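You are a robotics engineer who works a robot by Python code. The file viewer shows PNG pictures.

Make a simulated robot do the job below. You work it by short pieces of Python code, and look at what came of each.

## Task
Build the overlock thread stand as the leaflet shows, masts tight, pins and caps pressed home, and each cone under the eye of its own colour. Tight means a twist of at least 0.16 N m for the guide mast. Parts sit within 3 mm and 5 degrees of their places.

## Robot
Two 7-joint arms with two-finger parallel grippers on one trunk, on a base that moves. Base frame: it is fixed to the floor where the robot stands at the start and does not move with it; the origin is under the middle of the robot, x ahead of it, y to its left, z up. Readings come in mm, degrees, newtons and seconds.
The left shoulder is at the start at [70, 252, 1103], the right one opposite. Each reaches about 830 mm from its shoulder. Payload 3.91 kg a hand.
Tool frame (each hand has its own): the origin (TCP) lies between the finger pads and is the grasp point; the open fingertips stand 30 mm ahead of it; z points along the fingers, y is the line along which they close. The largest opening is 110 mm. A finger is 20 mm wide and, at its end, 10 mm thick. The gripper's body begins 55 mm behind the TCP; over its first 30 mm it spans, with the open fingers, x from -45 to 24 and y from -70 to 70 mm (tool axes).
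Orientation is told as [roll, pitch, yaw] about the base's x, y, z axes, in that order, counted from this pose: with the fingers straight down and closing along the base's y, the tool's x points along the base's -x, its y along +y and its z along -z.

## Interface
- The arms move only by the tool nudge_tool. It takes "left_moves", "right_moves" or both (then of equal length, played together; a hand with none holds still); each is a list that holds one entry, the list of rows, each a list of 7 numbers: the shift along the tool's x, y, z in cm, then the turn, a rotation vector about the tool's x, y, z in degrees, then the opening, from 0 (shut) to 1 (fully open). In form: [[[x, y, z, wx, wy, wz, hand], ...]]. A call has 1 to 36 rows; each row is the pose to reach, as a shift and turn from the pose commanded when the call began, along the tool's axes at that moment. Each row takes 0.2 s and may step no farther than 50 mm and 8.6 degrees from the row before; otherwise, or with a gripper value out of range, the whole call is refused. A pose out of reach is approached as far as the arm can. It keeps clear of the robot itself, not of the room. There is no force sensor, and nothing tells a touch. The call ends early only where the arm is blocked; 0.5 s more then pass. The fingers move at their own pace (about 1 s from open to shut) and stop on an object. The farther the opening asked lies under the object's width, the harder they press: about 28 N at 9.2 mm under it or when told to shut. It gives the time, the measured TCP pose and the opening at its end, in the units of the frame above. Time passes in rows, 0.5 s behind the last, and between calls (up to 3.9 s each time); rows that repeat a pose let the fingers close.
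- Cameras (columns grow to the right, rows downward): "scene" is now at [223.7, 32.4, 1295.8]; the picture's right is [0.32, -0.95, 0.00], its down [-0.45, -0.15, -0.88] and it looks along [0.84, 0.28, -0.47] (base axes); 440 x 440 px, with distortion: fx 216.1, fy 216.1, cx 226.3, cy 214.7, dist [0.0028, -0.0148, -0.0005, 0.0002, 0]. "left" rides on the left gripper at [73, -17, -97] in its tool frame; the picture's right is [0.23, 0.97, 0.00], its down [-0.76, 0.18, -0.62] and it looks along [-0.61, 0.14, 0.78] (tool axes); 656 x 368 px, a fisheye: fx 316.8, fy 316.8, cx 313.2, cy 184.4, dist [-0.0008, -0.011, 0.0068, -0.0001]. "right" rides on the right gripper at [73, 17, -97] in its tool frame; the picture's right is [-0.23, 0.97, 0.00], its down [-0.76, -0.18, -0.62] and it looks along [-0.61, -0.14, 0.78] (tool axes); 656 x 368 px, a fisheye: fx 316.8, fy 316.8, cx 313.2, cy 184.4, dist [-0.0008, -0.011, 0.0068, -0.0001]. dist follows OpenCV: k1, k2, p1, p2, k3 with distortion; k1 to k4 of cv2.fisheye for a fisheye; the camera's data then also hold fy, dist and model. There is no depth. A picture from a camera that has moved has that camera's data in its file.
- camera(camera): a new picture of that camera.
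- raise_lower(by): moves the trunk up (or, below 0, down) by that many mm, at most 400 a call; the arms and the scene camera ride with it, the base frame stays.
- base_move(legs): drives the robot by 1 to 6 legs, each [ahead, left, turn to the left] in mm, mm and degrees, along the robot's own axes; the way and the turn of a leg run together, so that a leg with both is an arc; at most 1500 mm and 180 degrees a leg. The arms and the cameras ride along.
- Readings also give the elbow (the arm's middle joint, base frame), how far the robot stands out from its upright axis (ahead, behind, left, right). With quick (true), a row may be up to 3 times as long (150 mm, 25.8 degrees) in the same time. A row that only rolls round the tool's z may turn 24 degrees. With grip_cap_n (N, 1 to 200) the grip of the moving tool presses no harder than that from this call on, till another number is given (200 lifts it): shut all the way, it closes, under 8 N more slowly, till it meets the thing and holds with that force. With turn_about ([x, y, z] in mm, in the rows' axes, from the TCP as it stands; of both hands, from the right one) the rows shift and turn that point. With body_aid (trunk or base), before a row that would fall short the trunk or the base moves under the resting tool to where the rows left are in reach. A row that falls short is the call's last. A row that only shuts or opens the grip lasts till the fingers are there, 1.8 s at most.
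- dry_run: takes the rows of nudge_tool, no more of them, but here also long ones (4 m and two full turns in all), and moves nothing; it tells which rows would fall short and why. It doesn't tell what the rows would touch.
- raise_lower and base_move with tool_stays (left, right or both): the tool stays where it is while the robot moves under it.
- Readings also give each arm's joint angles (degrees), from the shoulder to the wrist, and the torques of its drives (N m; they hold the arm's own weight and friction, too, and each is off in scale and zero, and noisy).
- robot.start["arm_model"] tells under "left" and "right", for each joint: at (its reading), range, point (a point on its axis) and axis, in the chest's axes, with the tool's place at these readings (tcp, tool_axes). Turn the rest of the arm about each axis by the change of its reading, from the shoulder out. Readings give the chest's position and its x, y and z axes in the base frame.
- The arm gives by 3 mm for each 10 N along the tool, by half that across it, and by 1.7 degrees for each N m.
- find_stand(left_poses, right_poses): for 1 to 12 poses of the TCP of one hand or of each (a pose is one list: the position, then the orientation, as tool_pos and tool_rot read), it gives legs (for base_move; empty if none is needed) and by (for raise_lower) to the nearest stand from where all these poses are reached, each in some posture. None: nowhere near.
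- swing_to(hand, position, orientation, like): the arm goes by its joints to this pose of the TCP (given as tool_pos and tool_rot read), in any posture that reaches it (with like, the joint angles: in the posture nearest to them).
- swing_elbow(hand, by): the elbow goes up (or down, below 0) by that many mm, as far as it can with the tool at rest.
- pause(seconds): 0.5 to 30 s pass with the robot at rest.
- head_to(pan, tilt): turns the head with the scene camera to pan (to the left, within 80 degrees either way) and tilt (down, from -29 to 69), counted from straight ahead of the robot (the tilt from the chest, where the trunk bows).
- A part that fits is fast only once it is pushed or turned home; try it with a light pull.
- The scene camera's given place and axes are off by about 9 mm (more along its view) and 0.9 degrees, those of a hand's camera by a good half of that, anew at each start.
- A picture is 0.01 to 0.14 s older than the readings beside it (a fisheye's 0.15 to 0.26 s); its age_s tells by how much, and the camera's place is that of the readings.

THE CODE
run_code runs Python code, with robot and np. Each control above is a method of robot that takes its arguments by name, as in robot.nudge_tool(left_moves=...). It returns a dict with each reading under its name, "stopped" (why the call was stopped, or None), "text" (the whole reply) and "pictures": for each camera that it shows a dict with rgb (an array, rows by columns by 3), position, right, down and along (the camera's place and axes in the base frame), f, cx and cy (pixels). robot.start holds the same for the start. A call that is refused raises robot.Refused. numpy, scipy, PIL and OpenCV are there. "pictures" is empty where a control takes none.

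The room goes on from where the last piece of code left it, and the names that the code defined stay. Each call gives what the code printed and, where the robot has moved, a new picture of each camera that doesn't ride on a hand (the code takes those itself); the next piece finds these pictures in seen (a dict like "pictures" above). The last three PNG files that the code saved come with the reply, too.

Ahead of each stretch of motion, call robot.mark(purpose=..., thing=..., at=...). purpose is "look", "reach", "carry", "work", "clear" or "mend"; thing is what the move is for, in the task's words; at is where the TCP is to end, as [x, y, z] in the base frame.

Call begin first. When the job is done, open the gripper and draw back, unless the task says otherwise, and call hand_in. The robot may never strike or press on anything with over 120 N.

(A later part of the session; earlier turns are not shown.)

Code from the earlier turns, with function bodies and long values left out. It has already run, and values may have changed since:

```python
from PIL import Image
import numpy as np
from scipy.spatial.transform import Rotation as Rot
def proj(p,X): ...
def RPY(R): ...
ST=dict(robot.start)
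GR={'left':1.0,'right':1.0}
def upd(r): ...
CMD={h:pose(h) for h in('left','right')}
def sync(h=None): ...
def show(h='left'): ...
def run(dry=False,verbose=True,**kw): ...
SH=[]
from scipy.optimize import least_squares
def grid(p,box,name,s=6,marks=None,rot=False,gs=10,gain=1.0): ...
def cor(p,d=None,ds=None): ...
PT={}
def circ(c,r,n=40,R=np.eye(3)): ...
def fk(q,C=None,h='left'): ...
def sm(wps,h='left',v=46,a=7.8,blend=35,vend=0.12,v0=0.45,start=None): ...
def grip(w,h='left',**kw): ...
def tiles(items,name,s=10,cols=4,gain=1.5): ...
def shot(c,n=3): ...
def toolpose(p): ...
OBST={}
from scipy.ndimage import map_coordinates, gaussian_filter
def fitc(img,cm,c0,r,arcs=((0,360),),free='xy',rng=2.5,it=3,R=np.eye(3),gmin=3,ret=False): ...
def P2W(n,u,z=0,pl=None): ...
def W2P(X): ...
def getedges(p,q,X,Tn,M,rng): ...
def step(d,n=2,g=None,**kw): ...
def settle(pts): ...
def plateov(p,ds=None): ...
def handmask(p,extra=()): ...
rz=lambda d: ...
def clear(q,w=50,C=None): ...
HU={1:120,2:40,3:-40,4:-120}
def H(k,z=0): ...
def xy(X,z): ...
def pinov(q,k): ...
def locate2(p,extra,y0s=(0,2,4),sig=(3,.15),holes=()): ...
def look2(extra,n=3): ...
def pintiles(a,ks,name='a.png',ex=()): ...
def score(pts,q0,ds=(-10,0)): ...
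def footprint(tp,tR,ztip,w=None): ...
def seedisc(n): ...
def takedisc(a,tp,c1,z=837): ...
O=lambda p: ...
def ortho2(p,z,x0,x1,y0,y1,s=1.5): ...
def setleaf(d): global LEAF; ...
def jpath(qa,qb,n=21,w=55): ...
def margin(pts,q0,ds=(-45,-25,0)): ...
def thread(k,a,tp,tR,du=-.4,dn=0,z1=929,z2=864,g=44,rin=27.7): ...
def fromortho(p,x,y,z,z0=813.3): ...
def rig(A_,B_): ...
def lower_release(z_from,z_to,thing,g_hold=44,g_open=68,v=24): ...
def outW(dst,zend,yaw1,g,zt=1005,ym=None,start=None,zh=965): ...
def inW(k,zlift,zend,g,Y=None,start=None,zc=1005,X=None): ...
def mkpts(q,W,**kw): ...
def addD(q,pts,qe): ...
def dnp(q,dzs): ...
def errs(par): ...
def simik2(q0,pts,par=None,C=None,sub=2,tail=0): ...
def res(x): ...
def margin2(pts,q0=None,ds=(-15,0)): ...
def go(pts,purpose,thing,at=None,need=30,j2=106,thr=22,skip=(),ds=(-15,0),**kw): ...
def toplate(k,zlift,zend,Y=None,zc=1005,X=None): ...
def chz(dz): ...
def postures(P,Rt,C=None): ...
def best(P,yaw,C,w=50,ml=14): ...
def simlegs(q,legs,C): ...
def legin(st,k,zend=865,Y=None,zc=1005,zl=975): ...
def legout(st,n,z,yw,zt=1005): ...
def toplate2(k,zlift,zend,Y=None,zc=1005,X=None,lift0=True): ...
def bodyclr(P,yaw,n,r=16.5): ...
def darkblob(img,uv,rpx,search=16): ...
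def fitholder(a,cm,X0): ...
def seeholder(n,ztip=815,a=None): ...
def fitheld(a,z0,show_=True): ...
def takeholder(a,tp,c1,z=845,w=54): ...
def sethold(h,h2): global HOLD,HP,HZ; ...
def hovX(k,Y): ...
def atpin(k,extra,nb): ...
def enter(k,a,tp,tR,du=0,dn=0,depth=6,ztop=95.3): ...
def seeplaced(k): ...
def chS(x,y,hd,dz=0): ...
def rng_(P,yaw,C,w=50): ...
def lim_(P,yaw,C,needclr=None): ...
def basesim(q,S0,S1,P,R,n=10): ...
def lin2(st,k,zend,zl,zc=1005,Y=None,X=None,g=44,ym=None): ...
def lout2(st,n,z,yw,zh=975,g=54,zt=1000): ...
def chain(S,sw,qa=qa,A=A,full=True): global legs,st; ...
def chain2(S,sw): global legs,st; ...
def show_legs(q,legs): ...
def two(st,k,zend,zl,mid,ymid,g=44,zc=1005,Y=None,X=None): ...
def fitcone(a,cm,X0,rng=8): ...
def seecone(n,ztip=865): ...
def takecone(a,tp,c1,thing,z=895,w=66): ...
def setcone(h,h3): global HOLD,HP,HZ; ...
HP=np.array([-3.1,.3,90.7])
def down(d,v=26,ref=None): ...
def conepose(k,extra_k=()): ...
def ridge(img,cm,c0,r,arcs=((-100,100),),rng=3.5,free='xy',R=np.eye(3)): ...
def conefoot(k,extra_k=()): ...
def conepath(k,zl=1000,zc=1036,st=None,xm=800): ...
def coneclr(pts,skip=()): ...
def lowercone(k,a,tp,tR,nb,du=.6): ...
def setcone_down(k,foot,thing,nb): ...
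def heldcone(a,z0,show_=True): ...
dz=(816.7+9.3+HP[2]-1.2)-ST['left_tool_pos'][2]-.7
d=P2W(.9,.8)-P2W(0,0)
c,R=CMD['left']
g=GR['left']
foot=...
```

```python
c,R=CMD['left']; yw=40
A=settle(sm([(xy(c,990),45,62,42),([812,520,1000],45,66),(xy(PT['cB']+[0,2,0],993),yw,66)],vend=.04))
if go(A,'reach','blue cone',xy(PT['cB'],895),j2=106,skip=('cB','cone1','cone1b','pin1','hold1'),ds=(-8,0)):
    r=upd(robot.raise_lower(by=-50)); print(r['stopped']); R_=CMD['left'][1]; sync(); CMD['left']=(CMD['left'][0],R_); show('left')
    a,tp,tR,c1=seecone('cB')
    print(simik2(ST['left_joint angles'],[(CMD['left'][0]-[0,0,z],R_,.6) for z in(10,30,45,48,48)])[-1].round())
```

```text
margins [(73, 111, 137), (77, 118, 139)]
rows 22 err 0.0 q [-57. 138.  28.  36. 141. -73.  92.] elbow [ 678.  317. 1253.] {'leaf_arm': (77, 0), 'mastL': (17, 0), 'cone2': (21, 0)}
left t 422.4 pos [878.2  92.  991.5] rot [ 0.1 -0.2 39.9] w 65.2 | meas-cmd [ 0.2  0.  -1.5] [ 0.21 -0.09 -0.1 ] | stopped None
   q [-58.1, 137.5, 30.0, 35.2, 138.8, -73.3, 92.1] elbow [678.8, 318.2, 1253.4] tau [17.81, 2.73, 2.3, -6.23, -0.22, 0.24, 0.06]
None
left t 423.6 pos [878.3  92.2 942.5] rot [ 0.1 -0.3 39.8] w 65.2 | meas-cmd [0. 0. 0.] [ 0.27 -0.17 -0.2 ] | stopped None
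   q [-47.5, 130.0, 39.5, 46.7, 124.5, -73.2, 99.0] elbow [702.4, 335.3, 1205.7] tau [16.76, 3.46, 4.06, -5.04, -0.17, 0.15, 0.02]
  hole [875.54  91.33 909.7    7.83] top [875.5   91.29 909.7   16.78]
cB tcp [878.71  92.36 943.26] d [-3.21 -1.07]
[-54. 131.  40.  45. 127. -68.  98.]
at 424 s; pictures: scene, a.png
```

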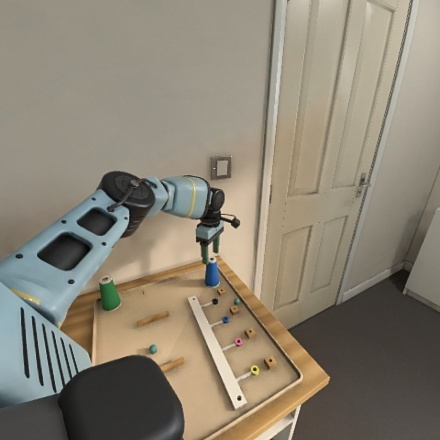

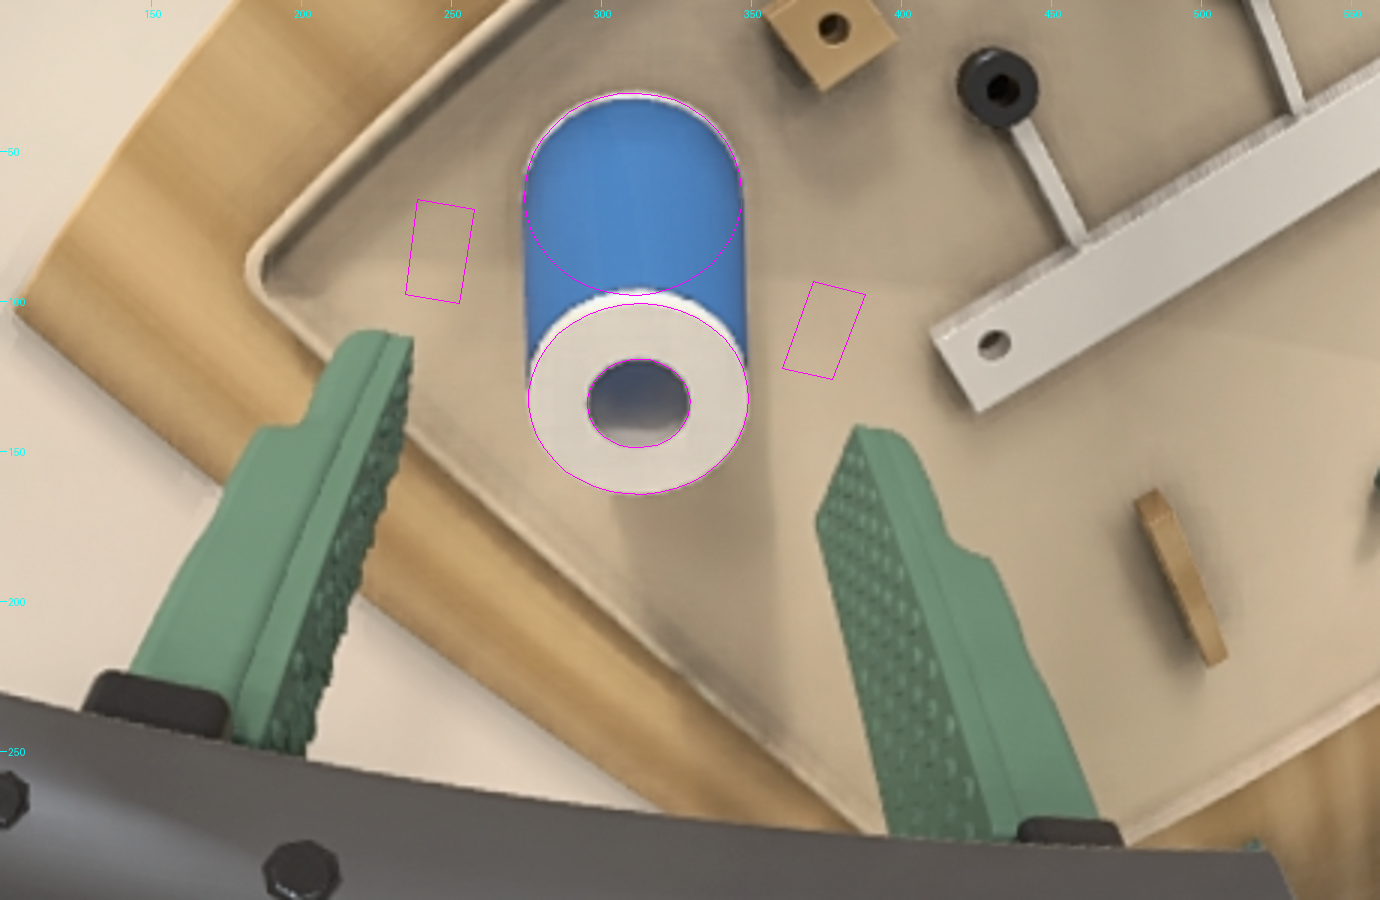

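```python
a,h,h2,h3=takecone(a,tp,c1,'blue cone'); setcone(h,h3); OBST.pop('cB',None); SHB=a
c,R=CMD['left']
for mid in([850,170,975],[830,200,980]):
    P1=sm([(c+[0,0,30],40,28,22),(xy(c,945),40,28),(mid,40,28)],vend=.25); Q=simik2(ST['left_joint angles'],P1); q=Q[-1]
    for t in np.linspace(0,1,7)[1:]: q=simik2(q,[(P1[-1][0]+[0,0,50*t],R,.6)],C=chz(-56*(1-t)))[-1]
    print(mid,Q[-1].round(),q.round())
```

```text
left t 425.5 pos [876.1  92.2 893.6] rot [ 0.  -0.2 39.8] w 42.2 | meas-cmd [ 1.01  1.07 -0.64] [ 0.13 -0.15 -0.2 ] | stopped None
   q [-53.8, 130.6, 40.4, 45.5, 125.9, -68.3, 98.4] elbow [699.2, 326.2, 1179.0] tau [16.17, 2.6, 3.92, -5.33, -0.1, 0.1, 0.03]
  z0 -15.41408606349296
  hole [  0.53   0.07 -15.41   7.88] top [  0.66   0.06 -15.41  16.8 ] foot [-0.01  0.05 87.59 27.8 ]
[850, 170, 975] [-24. 113.  30.  76. 111. -75. 112.] [-34. 117.  29.  72. 115. -73. 109.]
[830, 200, 980] [-14. 106.  27.  87. 104. -78. 117.] [-23. 111.  25.  83. 108. -75. 115.]
at 426 s; pictures: scene, a.png
```

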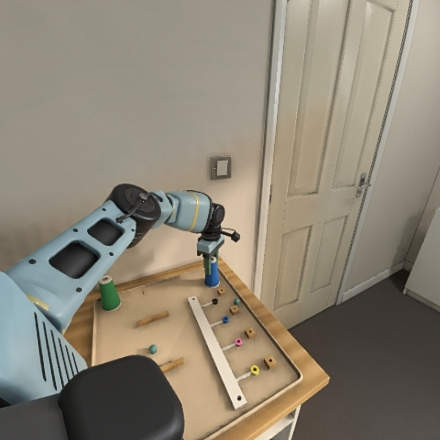

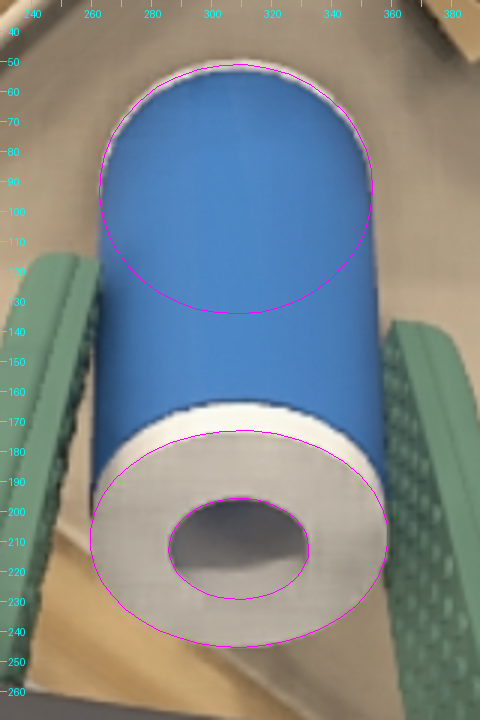

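```python
P1=sm([(c+[0,0,30],40,28,22),(xy(c,945),40,28),([840,185,984],40,28)],vend=.25)
robot.mark(purpose='carry',thing='blue cone',at=list(map(float,xy(H(3),915))))
run(left=P1); SHB1=shot('left',2)
r=upd(robot.raise_lower(by=50)); print(r['stopped']); R_=CMD['left'][1]; sync(); CMD['left']=(CMD['left'][0],R_); show('left')
r=upd(robot.swing_elbow(hand='left',by=80)); show('left'); SHB2=shot('left',2)
X=hovX(3,38); pts=settle(sm([([805,520,1036],38,28),(xy(X,1039),38,28),(xy(X,921+HP[2]),38,28,24)],vend=.05,blend=20)); print(coneclr(pts))
if go(pts,'carry','blue cone',xy(H(3),915),j2=112):
    a,tp,tR=atpin(3,HOLD,[(4,112),(3,0)],); heldcone(a,HZ,False)
```

```text
left t 427.2 pos [840.  187.1 984.1] rot [ 0.  -0.2 39.8] w 42.2 | meas-cmd [0.  2.1 0.1] [ 0.13 -0.15 -0.2 ] | stopped None
   q [-17.7, 109.5, 28.8, 81.8, 106.5, -77.5, 114.3] elbow [733.0, 468.0, 1231.4] tau [11.61, 11.17, 7.43, -3.04, -0.16, 0.12, 0.1]
None
left t 428.4 pos [ 840.3  185.6 1032.3] rot [ 0.1 -0.2 39.9] w 42.2 | meas-cmd [0. 0. 0.] [ 0.21 -0.09 -0.1 ] | stopped None
   q [-27.1, 116.8, 23.4, 76.5, 114.9, -71.9, 110.8] elbow [715.7, 454.6, 1305.3] tau [12.41, 11.21, 6.78, -4.59, 0.03, 0.07, -0.02]
left t 430.1 pos [ 841.4  185.7 1034.3] rot [ 0.1 -0.1 39.9] w 42.2 | meas-cmd [1.1 0.1 2. ] [ 0.14 -0.01 -0.1 ] | stopped None
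   q [-24.5, 140.1, -11.7, 76.0, 155.4, -53.9, 90.7] elbow [664.1, 380.5, 1383.5] tau [14.97, 9.59, 2.65, -6.62, -0.18, 0.04, 0.08]
{'pin3': 8, 'pin4': 36, 'cone4': 18, 'cone2': 37}
  margins [(161, 126, 129), (162, 131, 132)]
rows 16 err 0.0 q [  50.  139. -101.   98.  142.  -43.   41.] elbow [ 593.  695. 1407.] {'leaf_arm': (162, 14)}
left t 433.6 pos [ 823.   700.1 1010.8] rot [ 0.3 -0.2 38.2] w 42.2 | meas-cmd [0.88 0.86 1.01] [0.36 0.03 0.2 ] | stopped None
   q [58.0, 140.0, -100.2, 97.2, 131.8, -48.4, 48.2] elbow [580.4, 717.5, 1387.8] tau [-6.1, 12.01, 4.22, -5.14, -0.13, 0.2, 0.04]
  locate2 162 n 44 [-0.08  1.72  0.44 -0.    0.    0.08]
  held pt (plate) [  0.13 -39.11 106.05] tcp-cmd [1.25 3.01 1.72] rpy [0.2, -0.15, 38.23]
  hole [  0.51   0.05 -15.41   7.84] top [  0.59   0.05 -15.41  16.8 ] foot [-0.14  0.13 87.59 27.8 ]
at 434 s; pictures: scene, a.png, b.png
```

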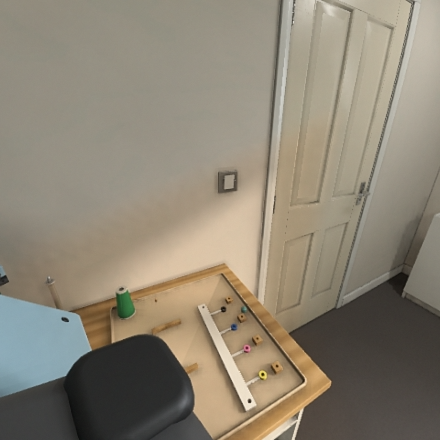

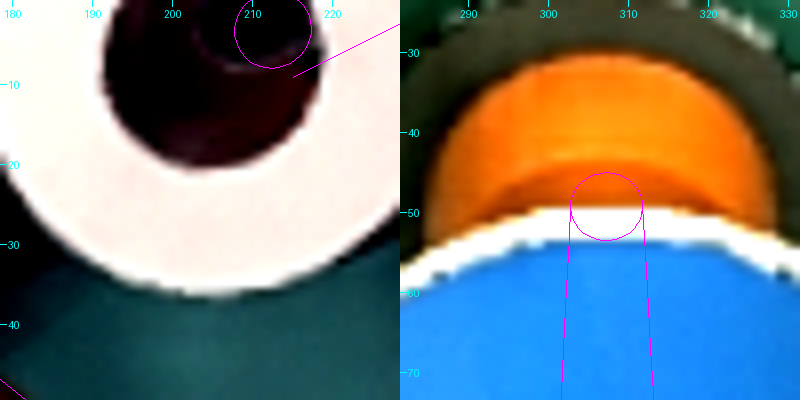

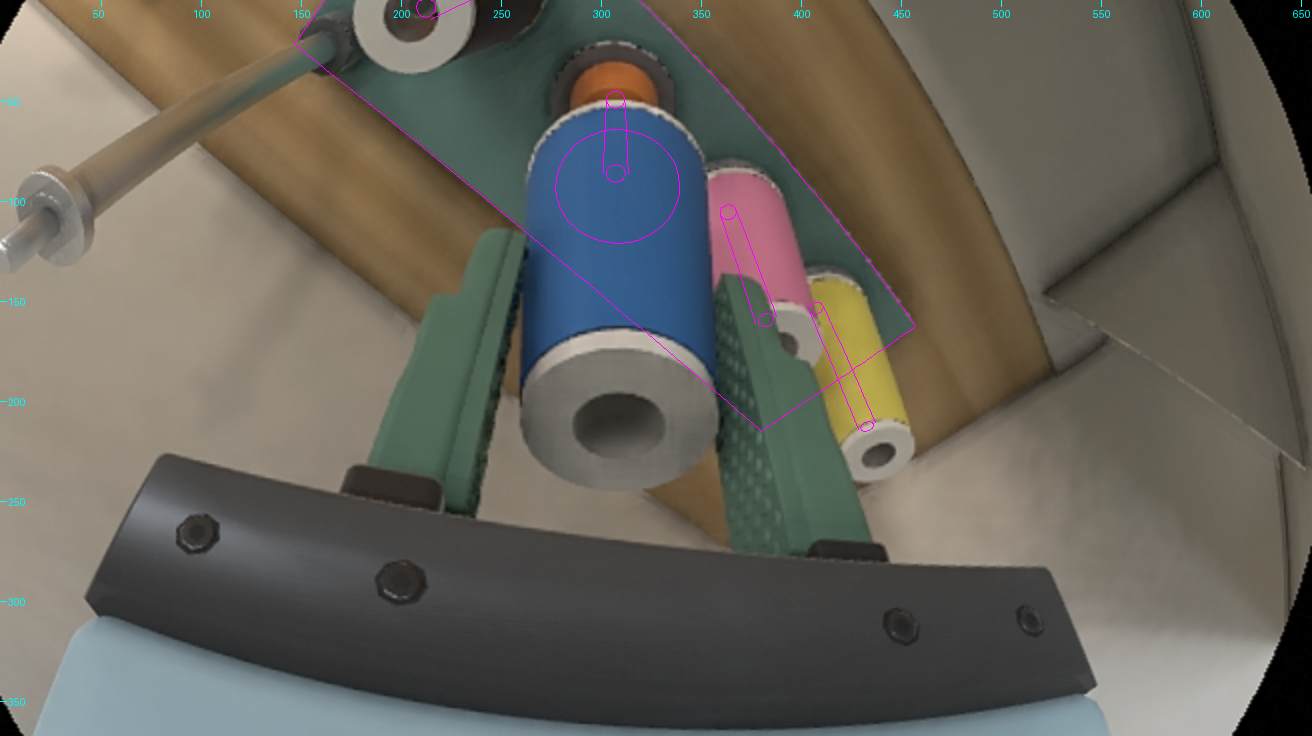

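```python
for k in(4,1):
    c1=fitc(a['rgb'],cor(a),H(k,112.4),7.85,free='xyr',rng=3); print('cone',k,W2P(c1[:3]),c1[3])
d=P2W(-.3,HU[3]+.7,13)-(tp+tR@HP); F,e=down(d,v=28); a,tp,tR,foot=conefoot(3)
```

```text
cone 4 [  -0.24 -119.67  112.4 ] 7.9323918749212226
cone 1 [  0.28 121.26 112.4 ] 7.866924901036736
  F [-0.25 -0.12 -1.31] short by 0.9 z 918.7 None
  locate2 163 n 33 [-0.22  0.85  0.38  0.04 -0.   -0.02]
  hole [  0.5    0.05 -15.41   7.84] top [  0.57   0.06 -15.41  16.8 ] foot [-0.12  0.   87.59 27.8 ]
  foot tool [-0.13  0.   87.59] plate [ -0.38 -41.39  15.69] top plate [ -0.97 -42.27 118.69]
at 435 s; pictures: scene, a.png
```

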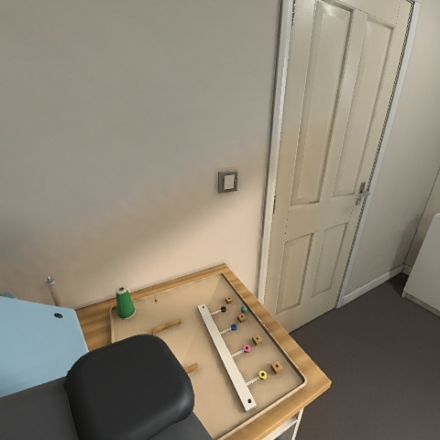

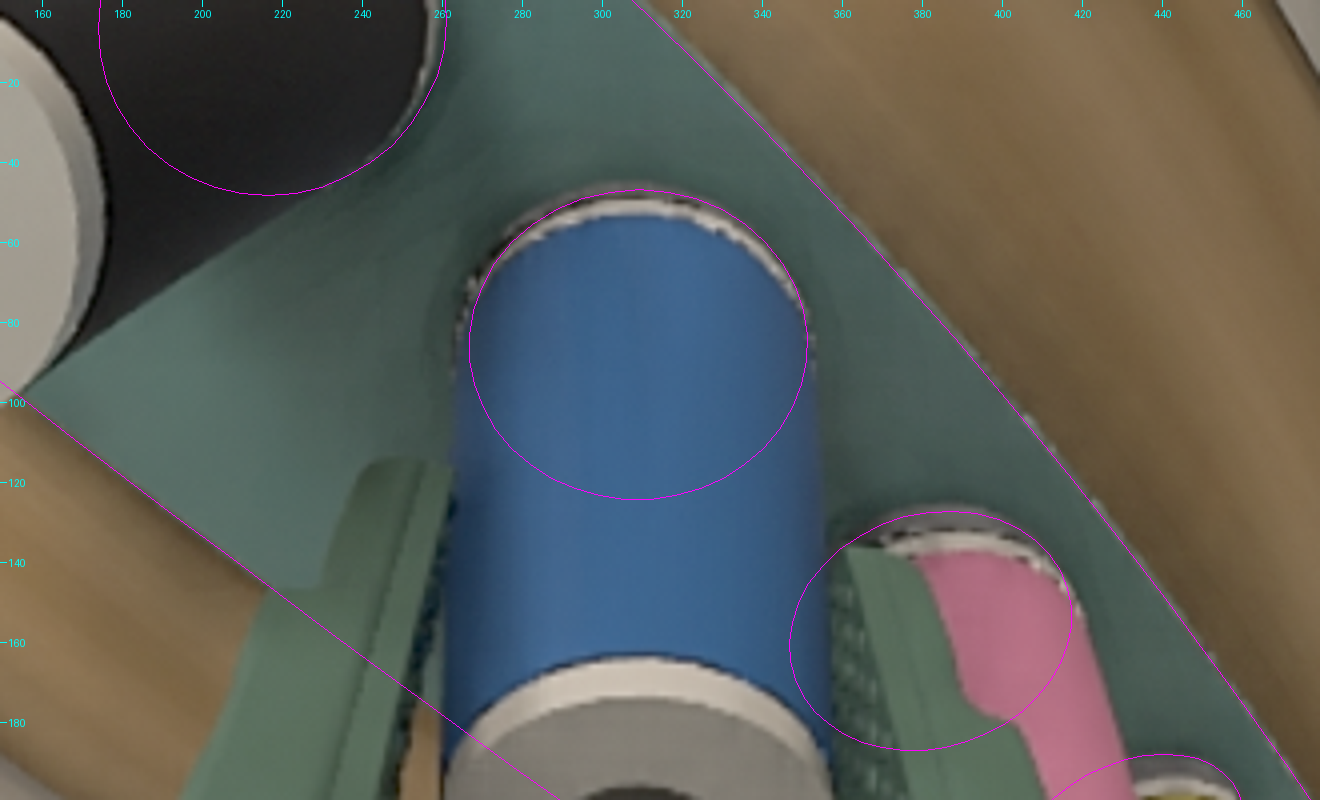

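```python
q=cor(a); c1=fitc(a['rgb'],q,H(4,112.4),7.85,free='xyr',rng=6); c2=fitc(a['rgb'],q,c1[:3],16.8,free='xyr',rng=4); print('cone 4',W2P(c1[:3]),c1[3],W2P(c2[:3]),c2[3])
grid(a,(0,0,656,368),'b.png',2,plateov(a)[:4]+[proj(q,circ(H(k,112.4),7.85)) for k in(1,2,4)]+[proj(q,circ(P2W(62.2,156.2,0),12))],gs=50,gain=1.3)
```

```text
cone 4 [  -0.1  -121.52  112.4 ] 8.069366263348314 [  -0.1  -121.51  112.4 ] 17.257479720896846
at 435 s; pictures: b.png
```

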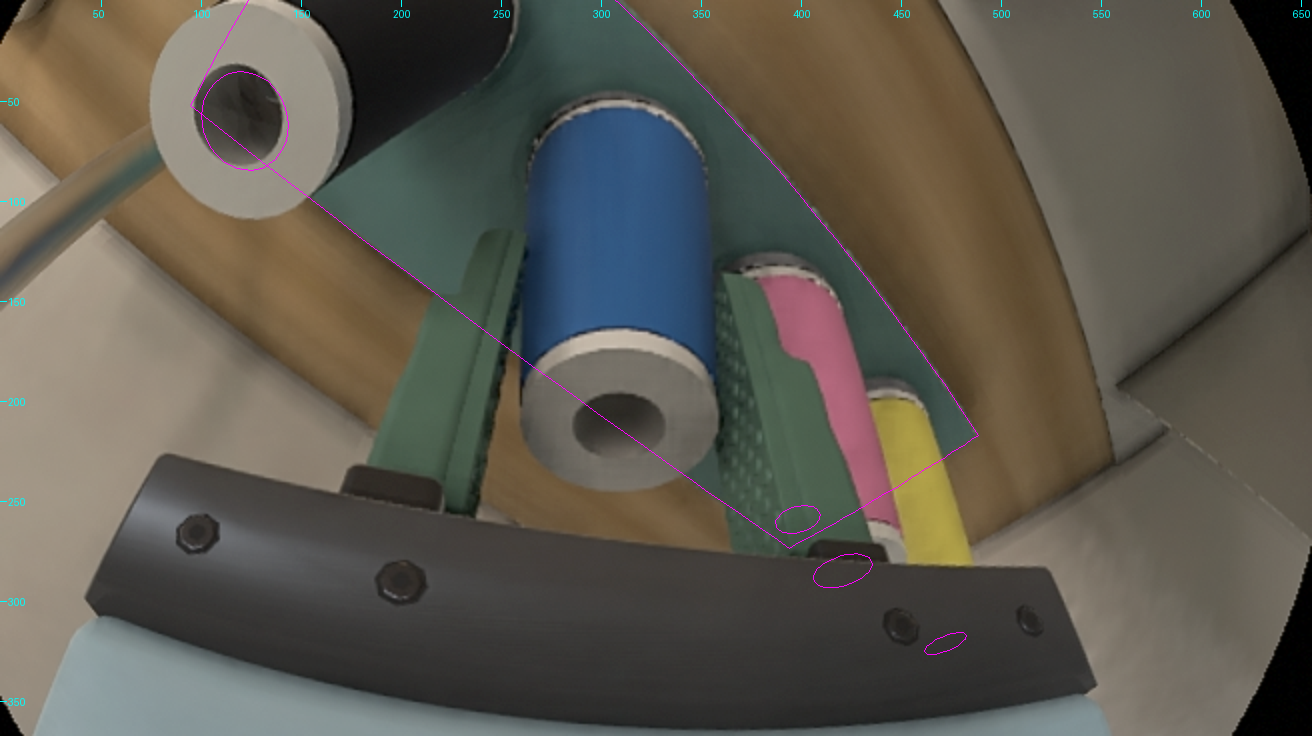

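```python
dz=(816.7+9.3+HP[2]-1.2)-ST['left_tool_pos'][2]-.2; print(dz); step([0,.2,dz],2,verbose=False); print(ST['left_tool_pos'])
robot.mark(purpose='clear',thing='blue cone',at=list(map(float,xy(CMD['left'][0],1005))))
grip(62,verbose=False); OBST['cone3']=(H(3)[0],H(3)[1],930,21); OBST['cone3b']=(H(3)[0],H(3)[1],870,27)
c,R=CMD['left']; run(left=settle(sm([(xy(c,1000),38,62,42)],vend=.1)),verbose=False)
a,tp,tR=look2([]); q=cor(a)
for k in(1,2,3,4):
    c1,E,rms=fitc(a['rgb'],q,H(k,112.4),7.85,free='xyr',rng=3,ret=True); c2=fitc(a['rgb'],q,c1[:3],16.9,free='xyr',rng=2); print('cone',k,W2P(c1[:3]),round(c1[3],2),round(rms,2),W2P(c2[:3]),round(c2[3],2))
grid(a,(0,0,656,368),'b.png',2,plateov(a)[:4]+[proj(q,circ(H(k,112.4),7.85)) for k in(1,2,3,4)],gs=50,gain=1.3); SHC=a
```

```text
-5.314086063493005
[824.5, 698.8, 916.4]
  locate2 164 n 93 [ 0.29  2.68 -0.39 -0.   -0.01  0.08]
  held pt (plate) [  0.14 -39.41  97.24] tcp-cmd [1.4  2.95 2.7 ] rpy [-0.02, -0.22, 37.74]
cone 1 [  0.48 121.95 112.4 ] 8.13 0.1 [ -0.1  121.84 112.4 ] 16.86
cone 2 [  0.01  38.94 112.4 ] 9.13 0.37 [  0.11  37.21 112.4 ] 16.37
cone 3 [  0.88 -39.51 112.4 ] 7.93 0.11 [  0.64 -39.77 112.4 ] 17.41
cone 4 [  -0.15 -118.95  112.4 ] 7.92 0.08 [  -0.77 -119.05  112.4 ] 17.62
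at 438 s; pictures: scene, b.png
```

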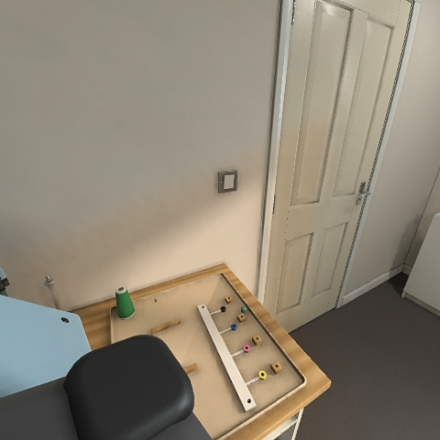

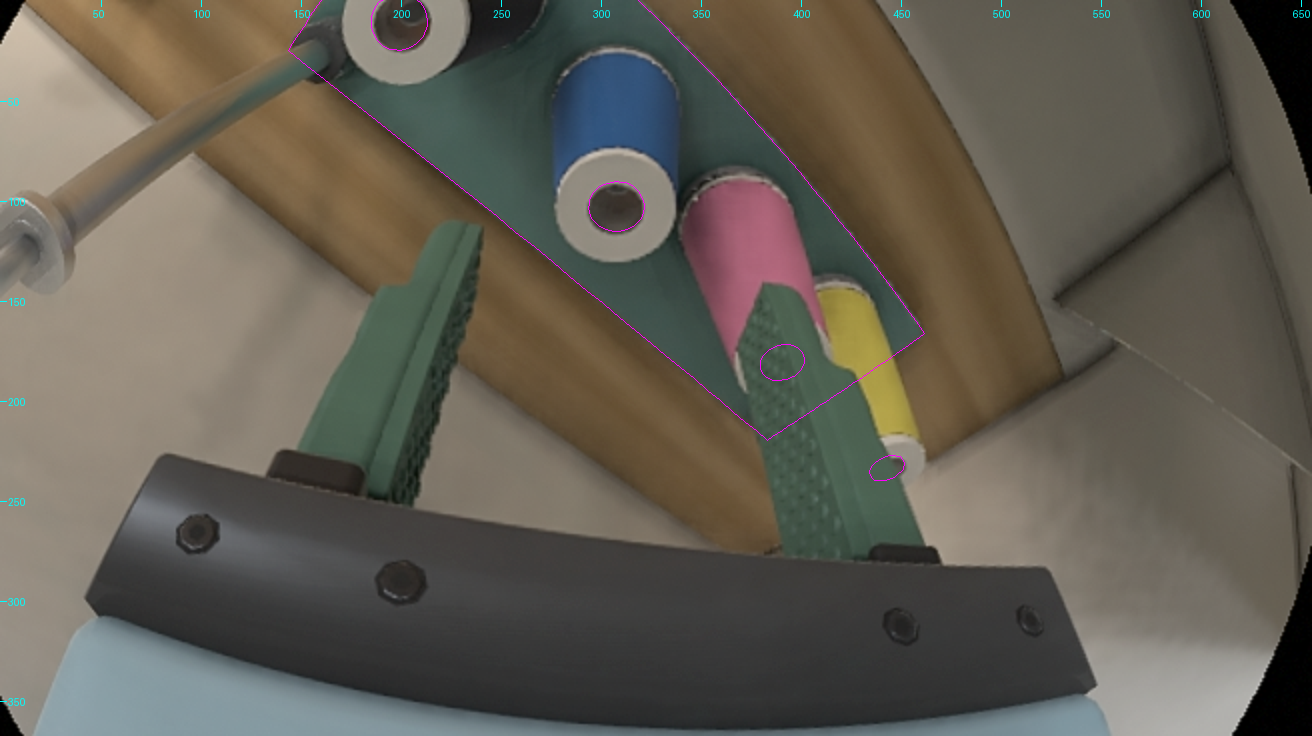

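```python
for i in range(117,165):
    p=SH[i]
    if p['cam']=='left':
        tp_,tR_=toolpose(p)
        if tp_[1]<450: print(i,tp_.round(),RPY(tR_).round().tolist(),p['w'])
Image.fromarray(np.vstack([np.hstack([ortho2(SH[i],812.6,480,860,80,230,2.2).transpose(1,0,2)[::-1].copy()]) for i in(144,145,150,158)]+[ortho2(SH[118],812.6,480,860,80,230,2.2).transpose(1,0,2)[::-1].copy()] )).save('o.png')
```

```text
119 [590.  51. 878.] [0.0, -0.0, 10.0] 53.9
120 [590.  57. 851.] [0.0, -0.0, 10.0] 33.3
121 [733. 195. 996.] [0.0, -0.0, 18.0] 33.3
127 [593. 346. 884.] [0.0, 0.0, -90.0] 54.2
128 [591. 349. 848.] [0.0, 0.0, -90.0] 34.3
132 [514. 403. 947.] [1.0, 0.0, -42.0] 65.3
133 [511. 408. 896.] [0.0, 0.0, -42.0] 41.0
134 [ 676.  420. 1019.] [0.0, 0.0, -42.0] 41.0
144 [676. 250. 999.] [0.0, -0.0, -48.0] 65.9
145 [671. 257. 940.] [0.0, -0.0, -45.0] 65.9
146 [671. 255. 896.] [0.0, -0.0, -45.0] 41.3
150 [585. 273. 941.] [-0.0, -0.0, -10.0] 66.2
151 [584. 271. 895.] [-0.0, -0.0, -10.0] 42.4
158 [879.  92. 943.] [0.0, -0.0, 40.0] 65.2
159 [877.  92. 894.] [-0.0, -0.0, 40.0] 42.2
160 [841. 188. 984.] [-0.0, -0.0, 40.0] 42.2
161 [ 842.  186. 1034.] [0.0, -0.0, 40.0] 42.2
at 438 s; pictures: o.png
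```

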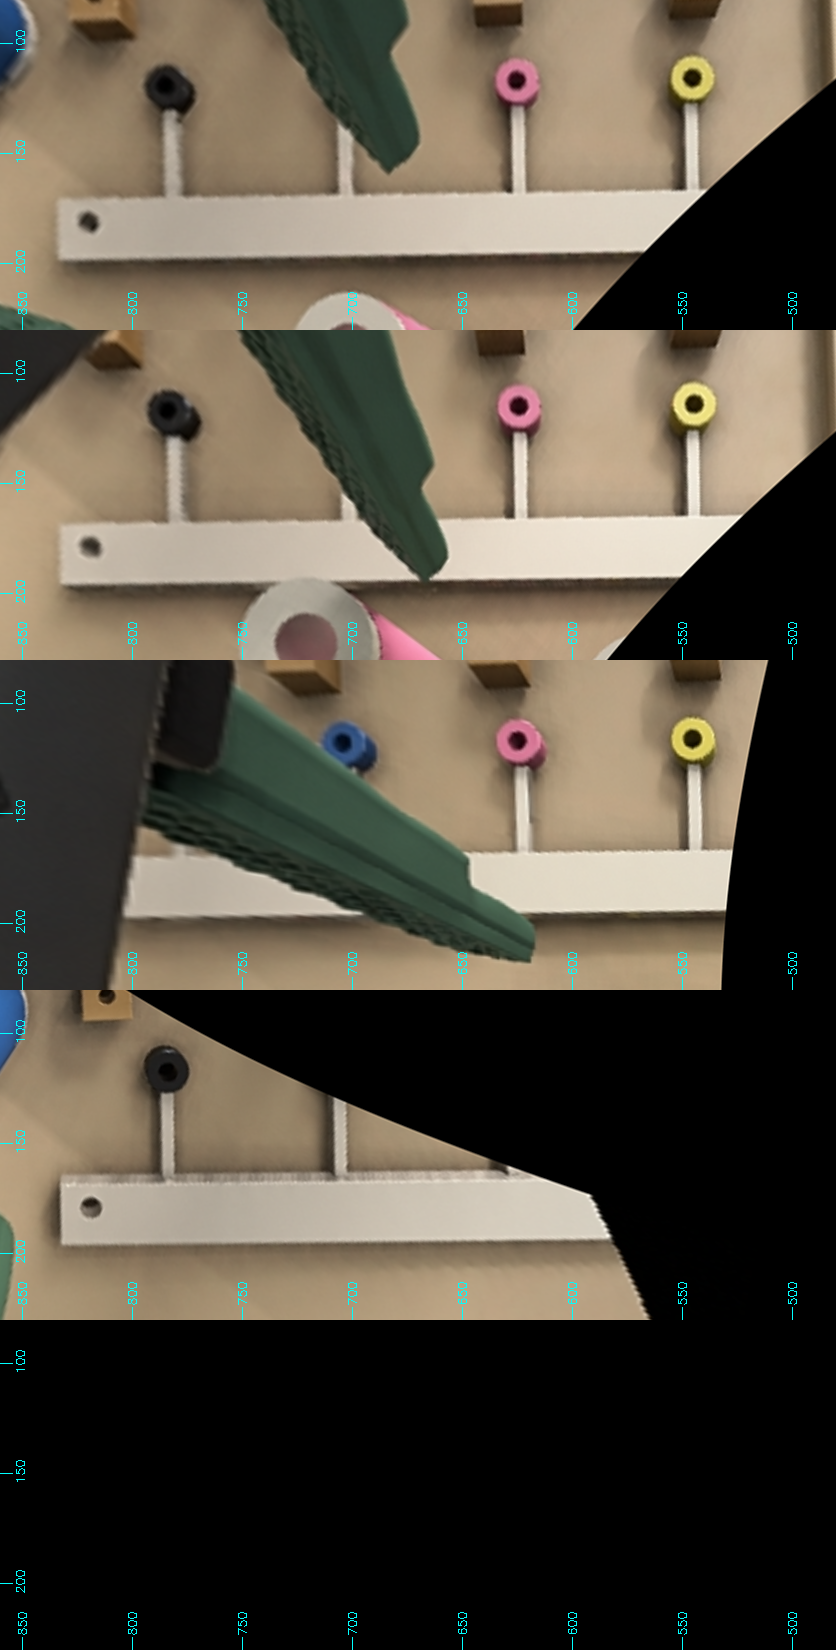

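```python
BM=dict(L=156.,rh=4.7,e1=16.5,e2=11.5,Le=170.,s=80.,off=62.,re=4.2,ze=0.,yh=0.)
def barfeat(m):
    F=[]; th=np.linspace(0,2*np.pi,20,endpoint=False); U=np.stack([np.cos(th),np.sin(th),0*th],1); V=np.stack([-np.sin(th),np.cos(th),0*th],1)
    for sx in(-1,1): F.append((np.array([sx*m['L'],0,0])+m['rh']*U,V,'hole'))
    for k in(-1.5,-.5,.5,1.5): F.append((np.array([k*m['s'],-m['off'],m['ze']])+m['re']*U,V,'eye'))
    xs=np.linspace(-165,165,83); xe=xs[np.abs((np.abs(xs)%80)-40)>7]
    F.append((np.stack([xs,0*xs+m['e1'],0*xs],1),np.tile([1,0,0],(len(xs),1)),'e1')); F.append((np.stack([xe,0*xe-m['e2'],0*xe],1),np.tile([1,0,0],(len(xe),1)),'e2'))
    ys=np.linspace(-9,14,8)
    for sx in(-1,1): F.append((np.stack([0*ys+sx*m['Le'],ys,0*ys],1),np.tile([0,1,0],(len(ys),1)),'end'))
    return np.vstack([f[0] for f in F]),np.vstack([f[1] for f in F]).astype(float),np.concatenate([[f[2]]*len(f[0]) for f in F])
def b2w(X,b,dirv=False):
    Rz=Rot.from_euler('z',b[3],degrees=True).as_matrix(); return X@Rz.T+(0 if dirv else b[:3])
ids=[119,144,145,150,158,160,161]; BPZ={i:np.array([664,176,812.6,.75]) for i in ids}
def masks(i):
    p=SH[i]; ex=[np.vstack([circ([0,0,-15],18),circ([0,0,90],28)])] if i in(160,161,146,151) else []
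    if i in(144,145): tp_,tR_=toolpose(p); ex=[(np.vstack([circ([670.5,257,910],18),circ([670.5,257,806],28)])-tp_)@tR_]
    return handmask(p,ex)
MK={i:masks(i) for i in ids}
# coarse start from the eyes / holes
for i in ids:
    p=SH[i]; q=cor(p); X,Tn,nm=barfeat(BM); best=None
    for dx in np.arange(-5,5.1,1):
        for dy in np.arange(-5,5.1,1):
            b=BPZ[i]+[dx,dy,0,0]; Cc=b2w(np.array([[-156,0,0],[156,0,0]]+[[k*80,-62,0] for k in(-1.5,-.5,.5,1.5)],float),b); uv=proj(q,Cc)
            ok=[(5<u<650 and 5<v<270 and not MK[i][int(v),int(u)]) for u,v in uv]
            if i==119 and dx==-5 and dy==-5: pass
            G=GB.setdefault(i,None) if 'GB' in globals() else None
            if G is None:
                globals().setdefault('GB',{}); I=p['rgb'].astype(float).sum(2); G=GB[i]=gaussian_filter(I,2)-gaussian_filter(I,6)
            sc=map_coordinates(G,[uv[ok,1],uv[ok,0]],order=1).sum()
            if best is None or sc<best[0]: best=(sc,b,sum(ok))
    BPZ[i]=best[1]; print(i,best[1],best[2])
```

```text
119 [663.   175.   812.6    0.75] 2
144 [664.   179.   812.6    0.75] 4
145 [663.   177.   812.6    0.75] 3
150 [664.   179.   812.6    0.75] 3
158 [663.   176.   812.6    0.75] 2
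160 [662.   179.   812.6    0.75] 1
161 [664.   178.   812.6    0.75] 1
at 438 s; pictures: none, as the robot has not moved
```

```python
keys=['L','rh','e1','e2','Le','s','off','re','ze']; ids=[119,144,145,150,158,160,161]
for rg in(2.5,1.6,1.2,1.2):
    X,Tn,nm=barfeat(BM); OBS={i:getedges(SH[i],cor(SH[i]),b2w(X,BPZ[i]),b2w(Tn,BPZ[i],True),MK[i],rg) for i in ids}; QQ={i:cor(SH[i]) for i in ids}
    def res(x):
        m=dict(BM); m.update(zip(keys,x[:9])); X=barfeat(m)[0]; o=[]
        for j,i in enumerate(ids):
            E,n,ok=OBS[i]; b=x[9+4*j:13+4*j]; o.append(((proj(QQ[i],b2w(X[ok],b))-E[ok])*n[ok]).sum(1)/.4); o.append([(b[2]-812.6)/1.0])
        o.append([(x[5]-80)/.1])
        return np.concatenate(o)
    s_=least_squares(res,np.r_[[BM[k] for k in keys],np.concatenate([BPZ[i] for i in ids])],loss='cauchy')
    BM.update(zip(keys,s_.x[:9])); BPZ={i:s_.x[9+4*j:13+4*j] for j,i in enumerate(ids)}
print({k:round(BM[k],2) for k in keys},np.median(np.abs(s_.fun))*.4); print(BPZ)
def barov(cm,b,m=None,tf=None):
    m=m or BM; Ls=[circ([sx*m['L'],0,0],m['rh']) for sx in(-1,1)]+[circ([k*m['s'],-m['off'],m['ze']],m['re']) for k in(-1.5,-.5,.5,1.5)]
    cs=[(-m['Le'],m['e1']),(m['Le'],m['e1']),(m['Le'],-m['e2']),(-m['Le'],-m['e2']),(-m['Le'],m['e1'])]; Ls+=[np.linspace([*p_,0],[*q_,0],40) for p_,q_ in zip(cs[:-1],cs[1:])]
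    return [proj(cm,tf(x) if tf else b2w(x,b)) for x in Ls]
low=lambda i,t:barov(QQ[i],BPZ[i]-[0,0,t,0])[6:]
tiles([(SH[119],(400,40,580,220),barov(QQ[119],BPZ[119])+low(119,7)),(SH[158],(390,0,570,180),barov(QQ[158],BPZ[158])+low(158,7))],'a.png',5,2,1.1)
```

```text
{'L': np.float64(155.74), 'rh': np.float64(4.62), 'e1': np.float64(16.86), 'e2': np.float64(11.1), 'Le': np.float64(169.64), 's': np.float64(79.97), 'off': np.float64(61.72), 're': np.float64(4.23), 'ze': np.float64(0.65)} 0.07751676278324811
{119: array([663.49, 177.28, 811.49,   0.69]), 144: array([664.21, 179.05, 812.36,   0.81]), 145: array([663.38, 176.87, 812.19,   0.7 ]), 150: array([664.39, 178.33, 811.15,   0.69]), 158: array([663.05, 177.63, 812.26,   0.62]), 160: array([662.91, 179.93, 813.24,   0.49]), 161: array([664.32, 179.28, 812.86,   0.39])}
at 438 s; pictures: a.png
```

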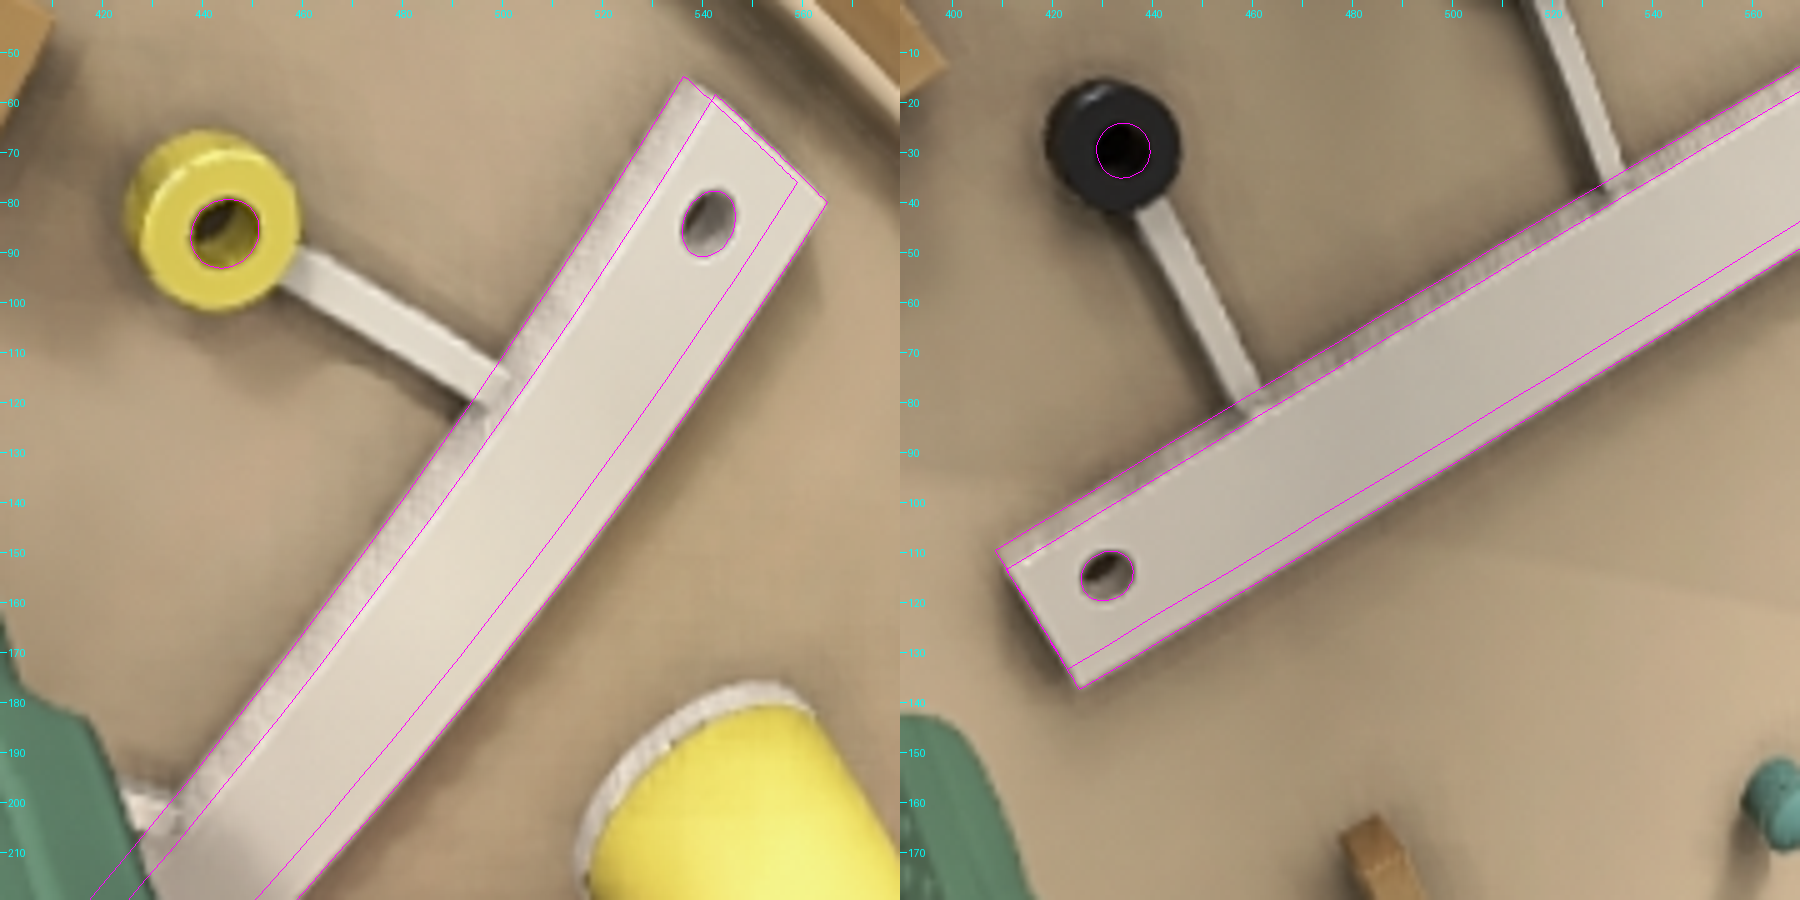

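```python
BM.update(L=156.,e1=16.9,e2=11.1,Le=170.,s=80.,off=61.9); BAR=np.array([663.7,177.8,812.,.7]); G0=b2w(np.array([0,2.9,0.]),BAR)
A=settle(sm([([800,520,1000],30,50),(xy(G0,940),.7,48),(xy(G0,856),.7,48,32)],vend=.04))
def fitbar(p,cm,b0,M,rgs=(4,2,1.2),zs=1.0,quiet=False):
    b=np.array(b0,float); X,Tn,nm=barfeat(BM)
    for rg in rgs:
        E,n,ok=getedges(p,cm,b2w(X,b),b2w(Tn,b,True),M,rg)
        s_=least_squares(lambda x:np.r_[((proj(cm,b2w(X[ok],x))-E[ok])*n[ok]).sum(1)/.4,(x[2]-b0[2])/zs],b,loss='cauchy'); b=s_.x
    if not quiet: print('  bar',b,{k:int((nm[ok]==k).sum()) for k in('hole','eye','e1','e2','end')},'med %.2f'%(np.median(np.abs(s_.fun))*.4))
    return b
if go(A,'reach','guide bar',xy(G0,836.5),j2=106,skip=()):
    a=shot('left',3); tp,tR=toolpose(a); q=cor(a); b=fitbar(a,q,BAR,handmask(a),(6,3,1.5,1.2)); G0=b2w(np.array([0,2.9,0.]),b); print(tp,RPY(tR),G0-tp)
    grid(a,(0,0,656,368),'a.png',2,barov(q,b)+[proj(q,f+[*(G0-tp)[:2],0]) for f in footprint(tp,tR,807)],gs=50,gain=1.2)
```

```text
margins [(28, 56, 59), (144, 120, 100)]
rows 18 err 0.0 q [-44. 134.  12. 103. 106. -33. 108.] elbow [ 688.  354. 1300.] {'leaf_arm': (144, 2)}
NOT RUN
at 438 s; pictures: none, as the robot has not moved
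```

```python
for wp,ym in(([800,520,1000],38),([780,520,1000],38),([770,480,1000],38),([790,480,1010],45)):
    A=settle(sm([(wp,ym,50),(xy(G0,940),.7,48),(xy(G0,856),.7,48,32)],vend=.04)); print(wp,ym,margin2(A,ds=(-25,-15,-8,0)),min(clear(q_,50)['leaf_hand'] for q_ in simik2(ST['left_joint angles'],A)).round())
```

```text
[800, 520, 1000] 38 [(48, 61, 63), (120, 98, 94), (144, 113, 98), (144, 123, 101)] 87.0
[780, 520, 1000] 38 [(43, 60, 63), (135, 103, 96), (135, 116, 98), (135, 126, 102)] 85.0
[770, 480, 1000] 38 [(40, 60, 62), (135, 106, 96), (135, 118, 99), (135, 127, 102)] 84.0
[790, 480, 1010] 45 [(34, 58, 61), (145, 109, 97), (145, 119, 99), (145, 127, 102)] 87.0
at 438 s; pictures: none, as the robot has not moved
```

```python
A=settle(sm([([775,480,1002],40,50),(xy(G0,940),.7,48),(xy(G0,856),.7,48,32)],vend=.04))
if go(A,'reach','guide bar',xy(G0,836.5),j2=104,skip=()):
    a=shot('left',3); tp,tR=toolpose(a); q=cor(a); b=fitbar(a,q,BAR,handmask(a),(6,3,1.5,1.2)); G0=b2w(np.array([0,2.9,0.]),b); print(tp,RPY(tR),G0-tp)
    grid(a,(0,0,656,368),'a.png',2,barov(q,b)+[proj(q,f+[*(G0-tp)[:2],0]) for f in footprint(tp,tR,807)],gs=50,gain=1.2)
```

```text
margins [(138, 107, 96), (138, 127, 102)]
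rows 18 err 0.0 q [-43. 139.   7. 103. 112. -28. 105.] elbow [ 674.  336. 1313.] {'leaf_arm': (138, 2)}
left t 441.6 pos [664.6 181.7 856.8] rot [ 0.2 -0.1  0.6] w 48.3 | meas-cmd [0.94 1.   0.8 ] [ 0.2 -0.1 -0.1] | stopped None
   q [-43.8, 134.3, 12.1, 103.2, 105.8, -32.8, 108.0] elbow [689.6, 353.1, 1299.5] tau [14.25, 5.12, 3.7, -2.48, -0.17, 0.25, 0.06]
  bar [665.11 178.58 810.58   0.6 ] {'hole': 0, 'eye': 40, 'e1': 35, 'e2': 27, 'end': 0} med 0.18
[665.06 181.98 856.62] [ 0.23 -0.05  0.53] [  0.02  -0.5  -46.04]
at 442 s; pictures: scene, a.png
```

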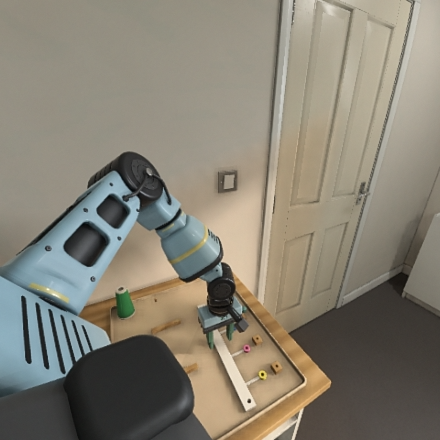

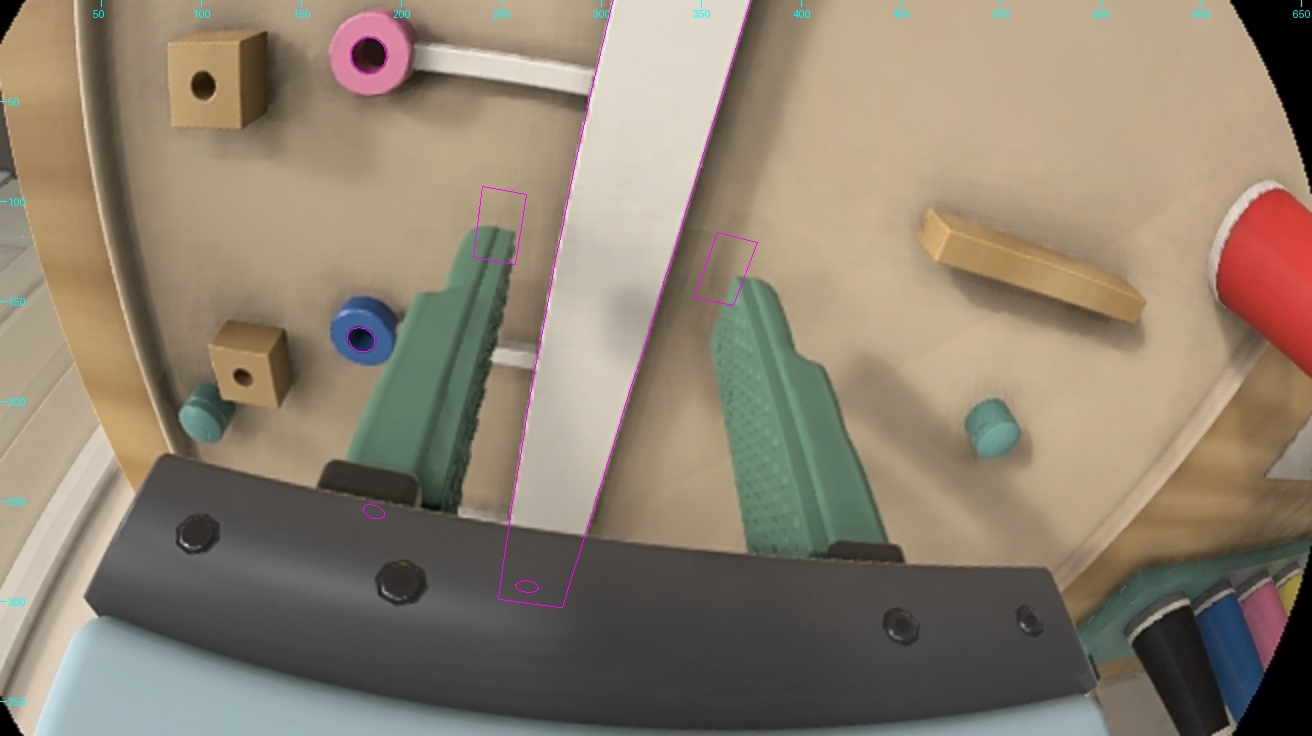

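```python
import inspect
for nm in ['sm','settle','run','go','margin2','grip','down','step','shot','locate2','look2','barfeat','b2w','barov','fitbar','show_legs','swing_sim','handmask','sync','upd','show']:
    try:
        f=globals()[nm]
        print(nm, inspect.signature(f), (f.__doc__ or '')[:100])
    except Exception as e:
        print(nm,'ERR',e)
print(CMD['left'][0], RPY(CMD['left'][1]), GR)
print(BM)
print(ST.keys())
```

```text
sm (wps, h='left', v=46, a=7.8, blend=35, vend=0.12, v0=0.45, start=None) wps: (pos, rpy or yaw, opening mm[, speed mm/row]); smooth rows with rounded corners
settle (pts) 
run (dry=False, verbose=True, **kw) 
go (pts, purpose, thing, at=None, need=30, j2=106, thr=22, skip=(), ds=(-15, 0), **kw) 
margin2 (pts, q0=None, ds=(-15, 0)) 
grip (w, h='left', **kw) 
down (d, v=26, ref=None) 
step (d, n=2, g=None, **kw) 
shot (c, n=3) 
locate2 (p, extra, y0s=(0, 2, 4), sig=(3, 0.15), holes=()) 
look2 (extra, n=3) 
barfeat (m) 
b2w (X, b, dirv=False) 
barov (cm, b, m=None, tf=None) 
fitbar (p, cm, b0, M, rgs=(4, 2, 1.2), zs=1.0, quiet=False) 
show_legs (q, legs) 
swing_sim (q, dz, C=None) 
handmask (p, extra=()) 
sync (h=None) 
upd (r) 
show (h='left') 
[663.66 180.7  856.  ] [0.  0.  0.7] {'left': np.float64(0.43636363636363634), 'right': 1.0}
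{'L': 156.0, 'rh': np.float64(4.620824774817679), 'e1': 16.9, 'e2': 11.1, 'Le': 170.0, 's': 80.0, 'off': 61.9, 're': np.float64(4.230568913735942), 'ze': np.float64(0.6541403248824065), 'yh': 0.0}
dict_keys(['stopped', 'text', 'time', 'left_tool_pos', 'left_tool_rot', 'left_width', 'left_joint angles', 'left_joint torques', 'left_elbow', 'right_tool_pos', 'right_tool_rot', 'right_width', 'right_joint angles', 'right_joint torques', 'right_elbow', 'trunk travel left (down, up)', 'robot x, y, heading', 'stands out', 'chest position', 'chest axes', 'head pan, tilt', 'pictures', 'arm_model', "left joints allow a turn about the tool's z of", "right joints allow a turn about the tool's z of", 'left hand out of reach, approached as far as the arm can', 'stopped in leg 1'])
at 442 s; pictures: none, as the robot has not moved
```

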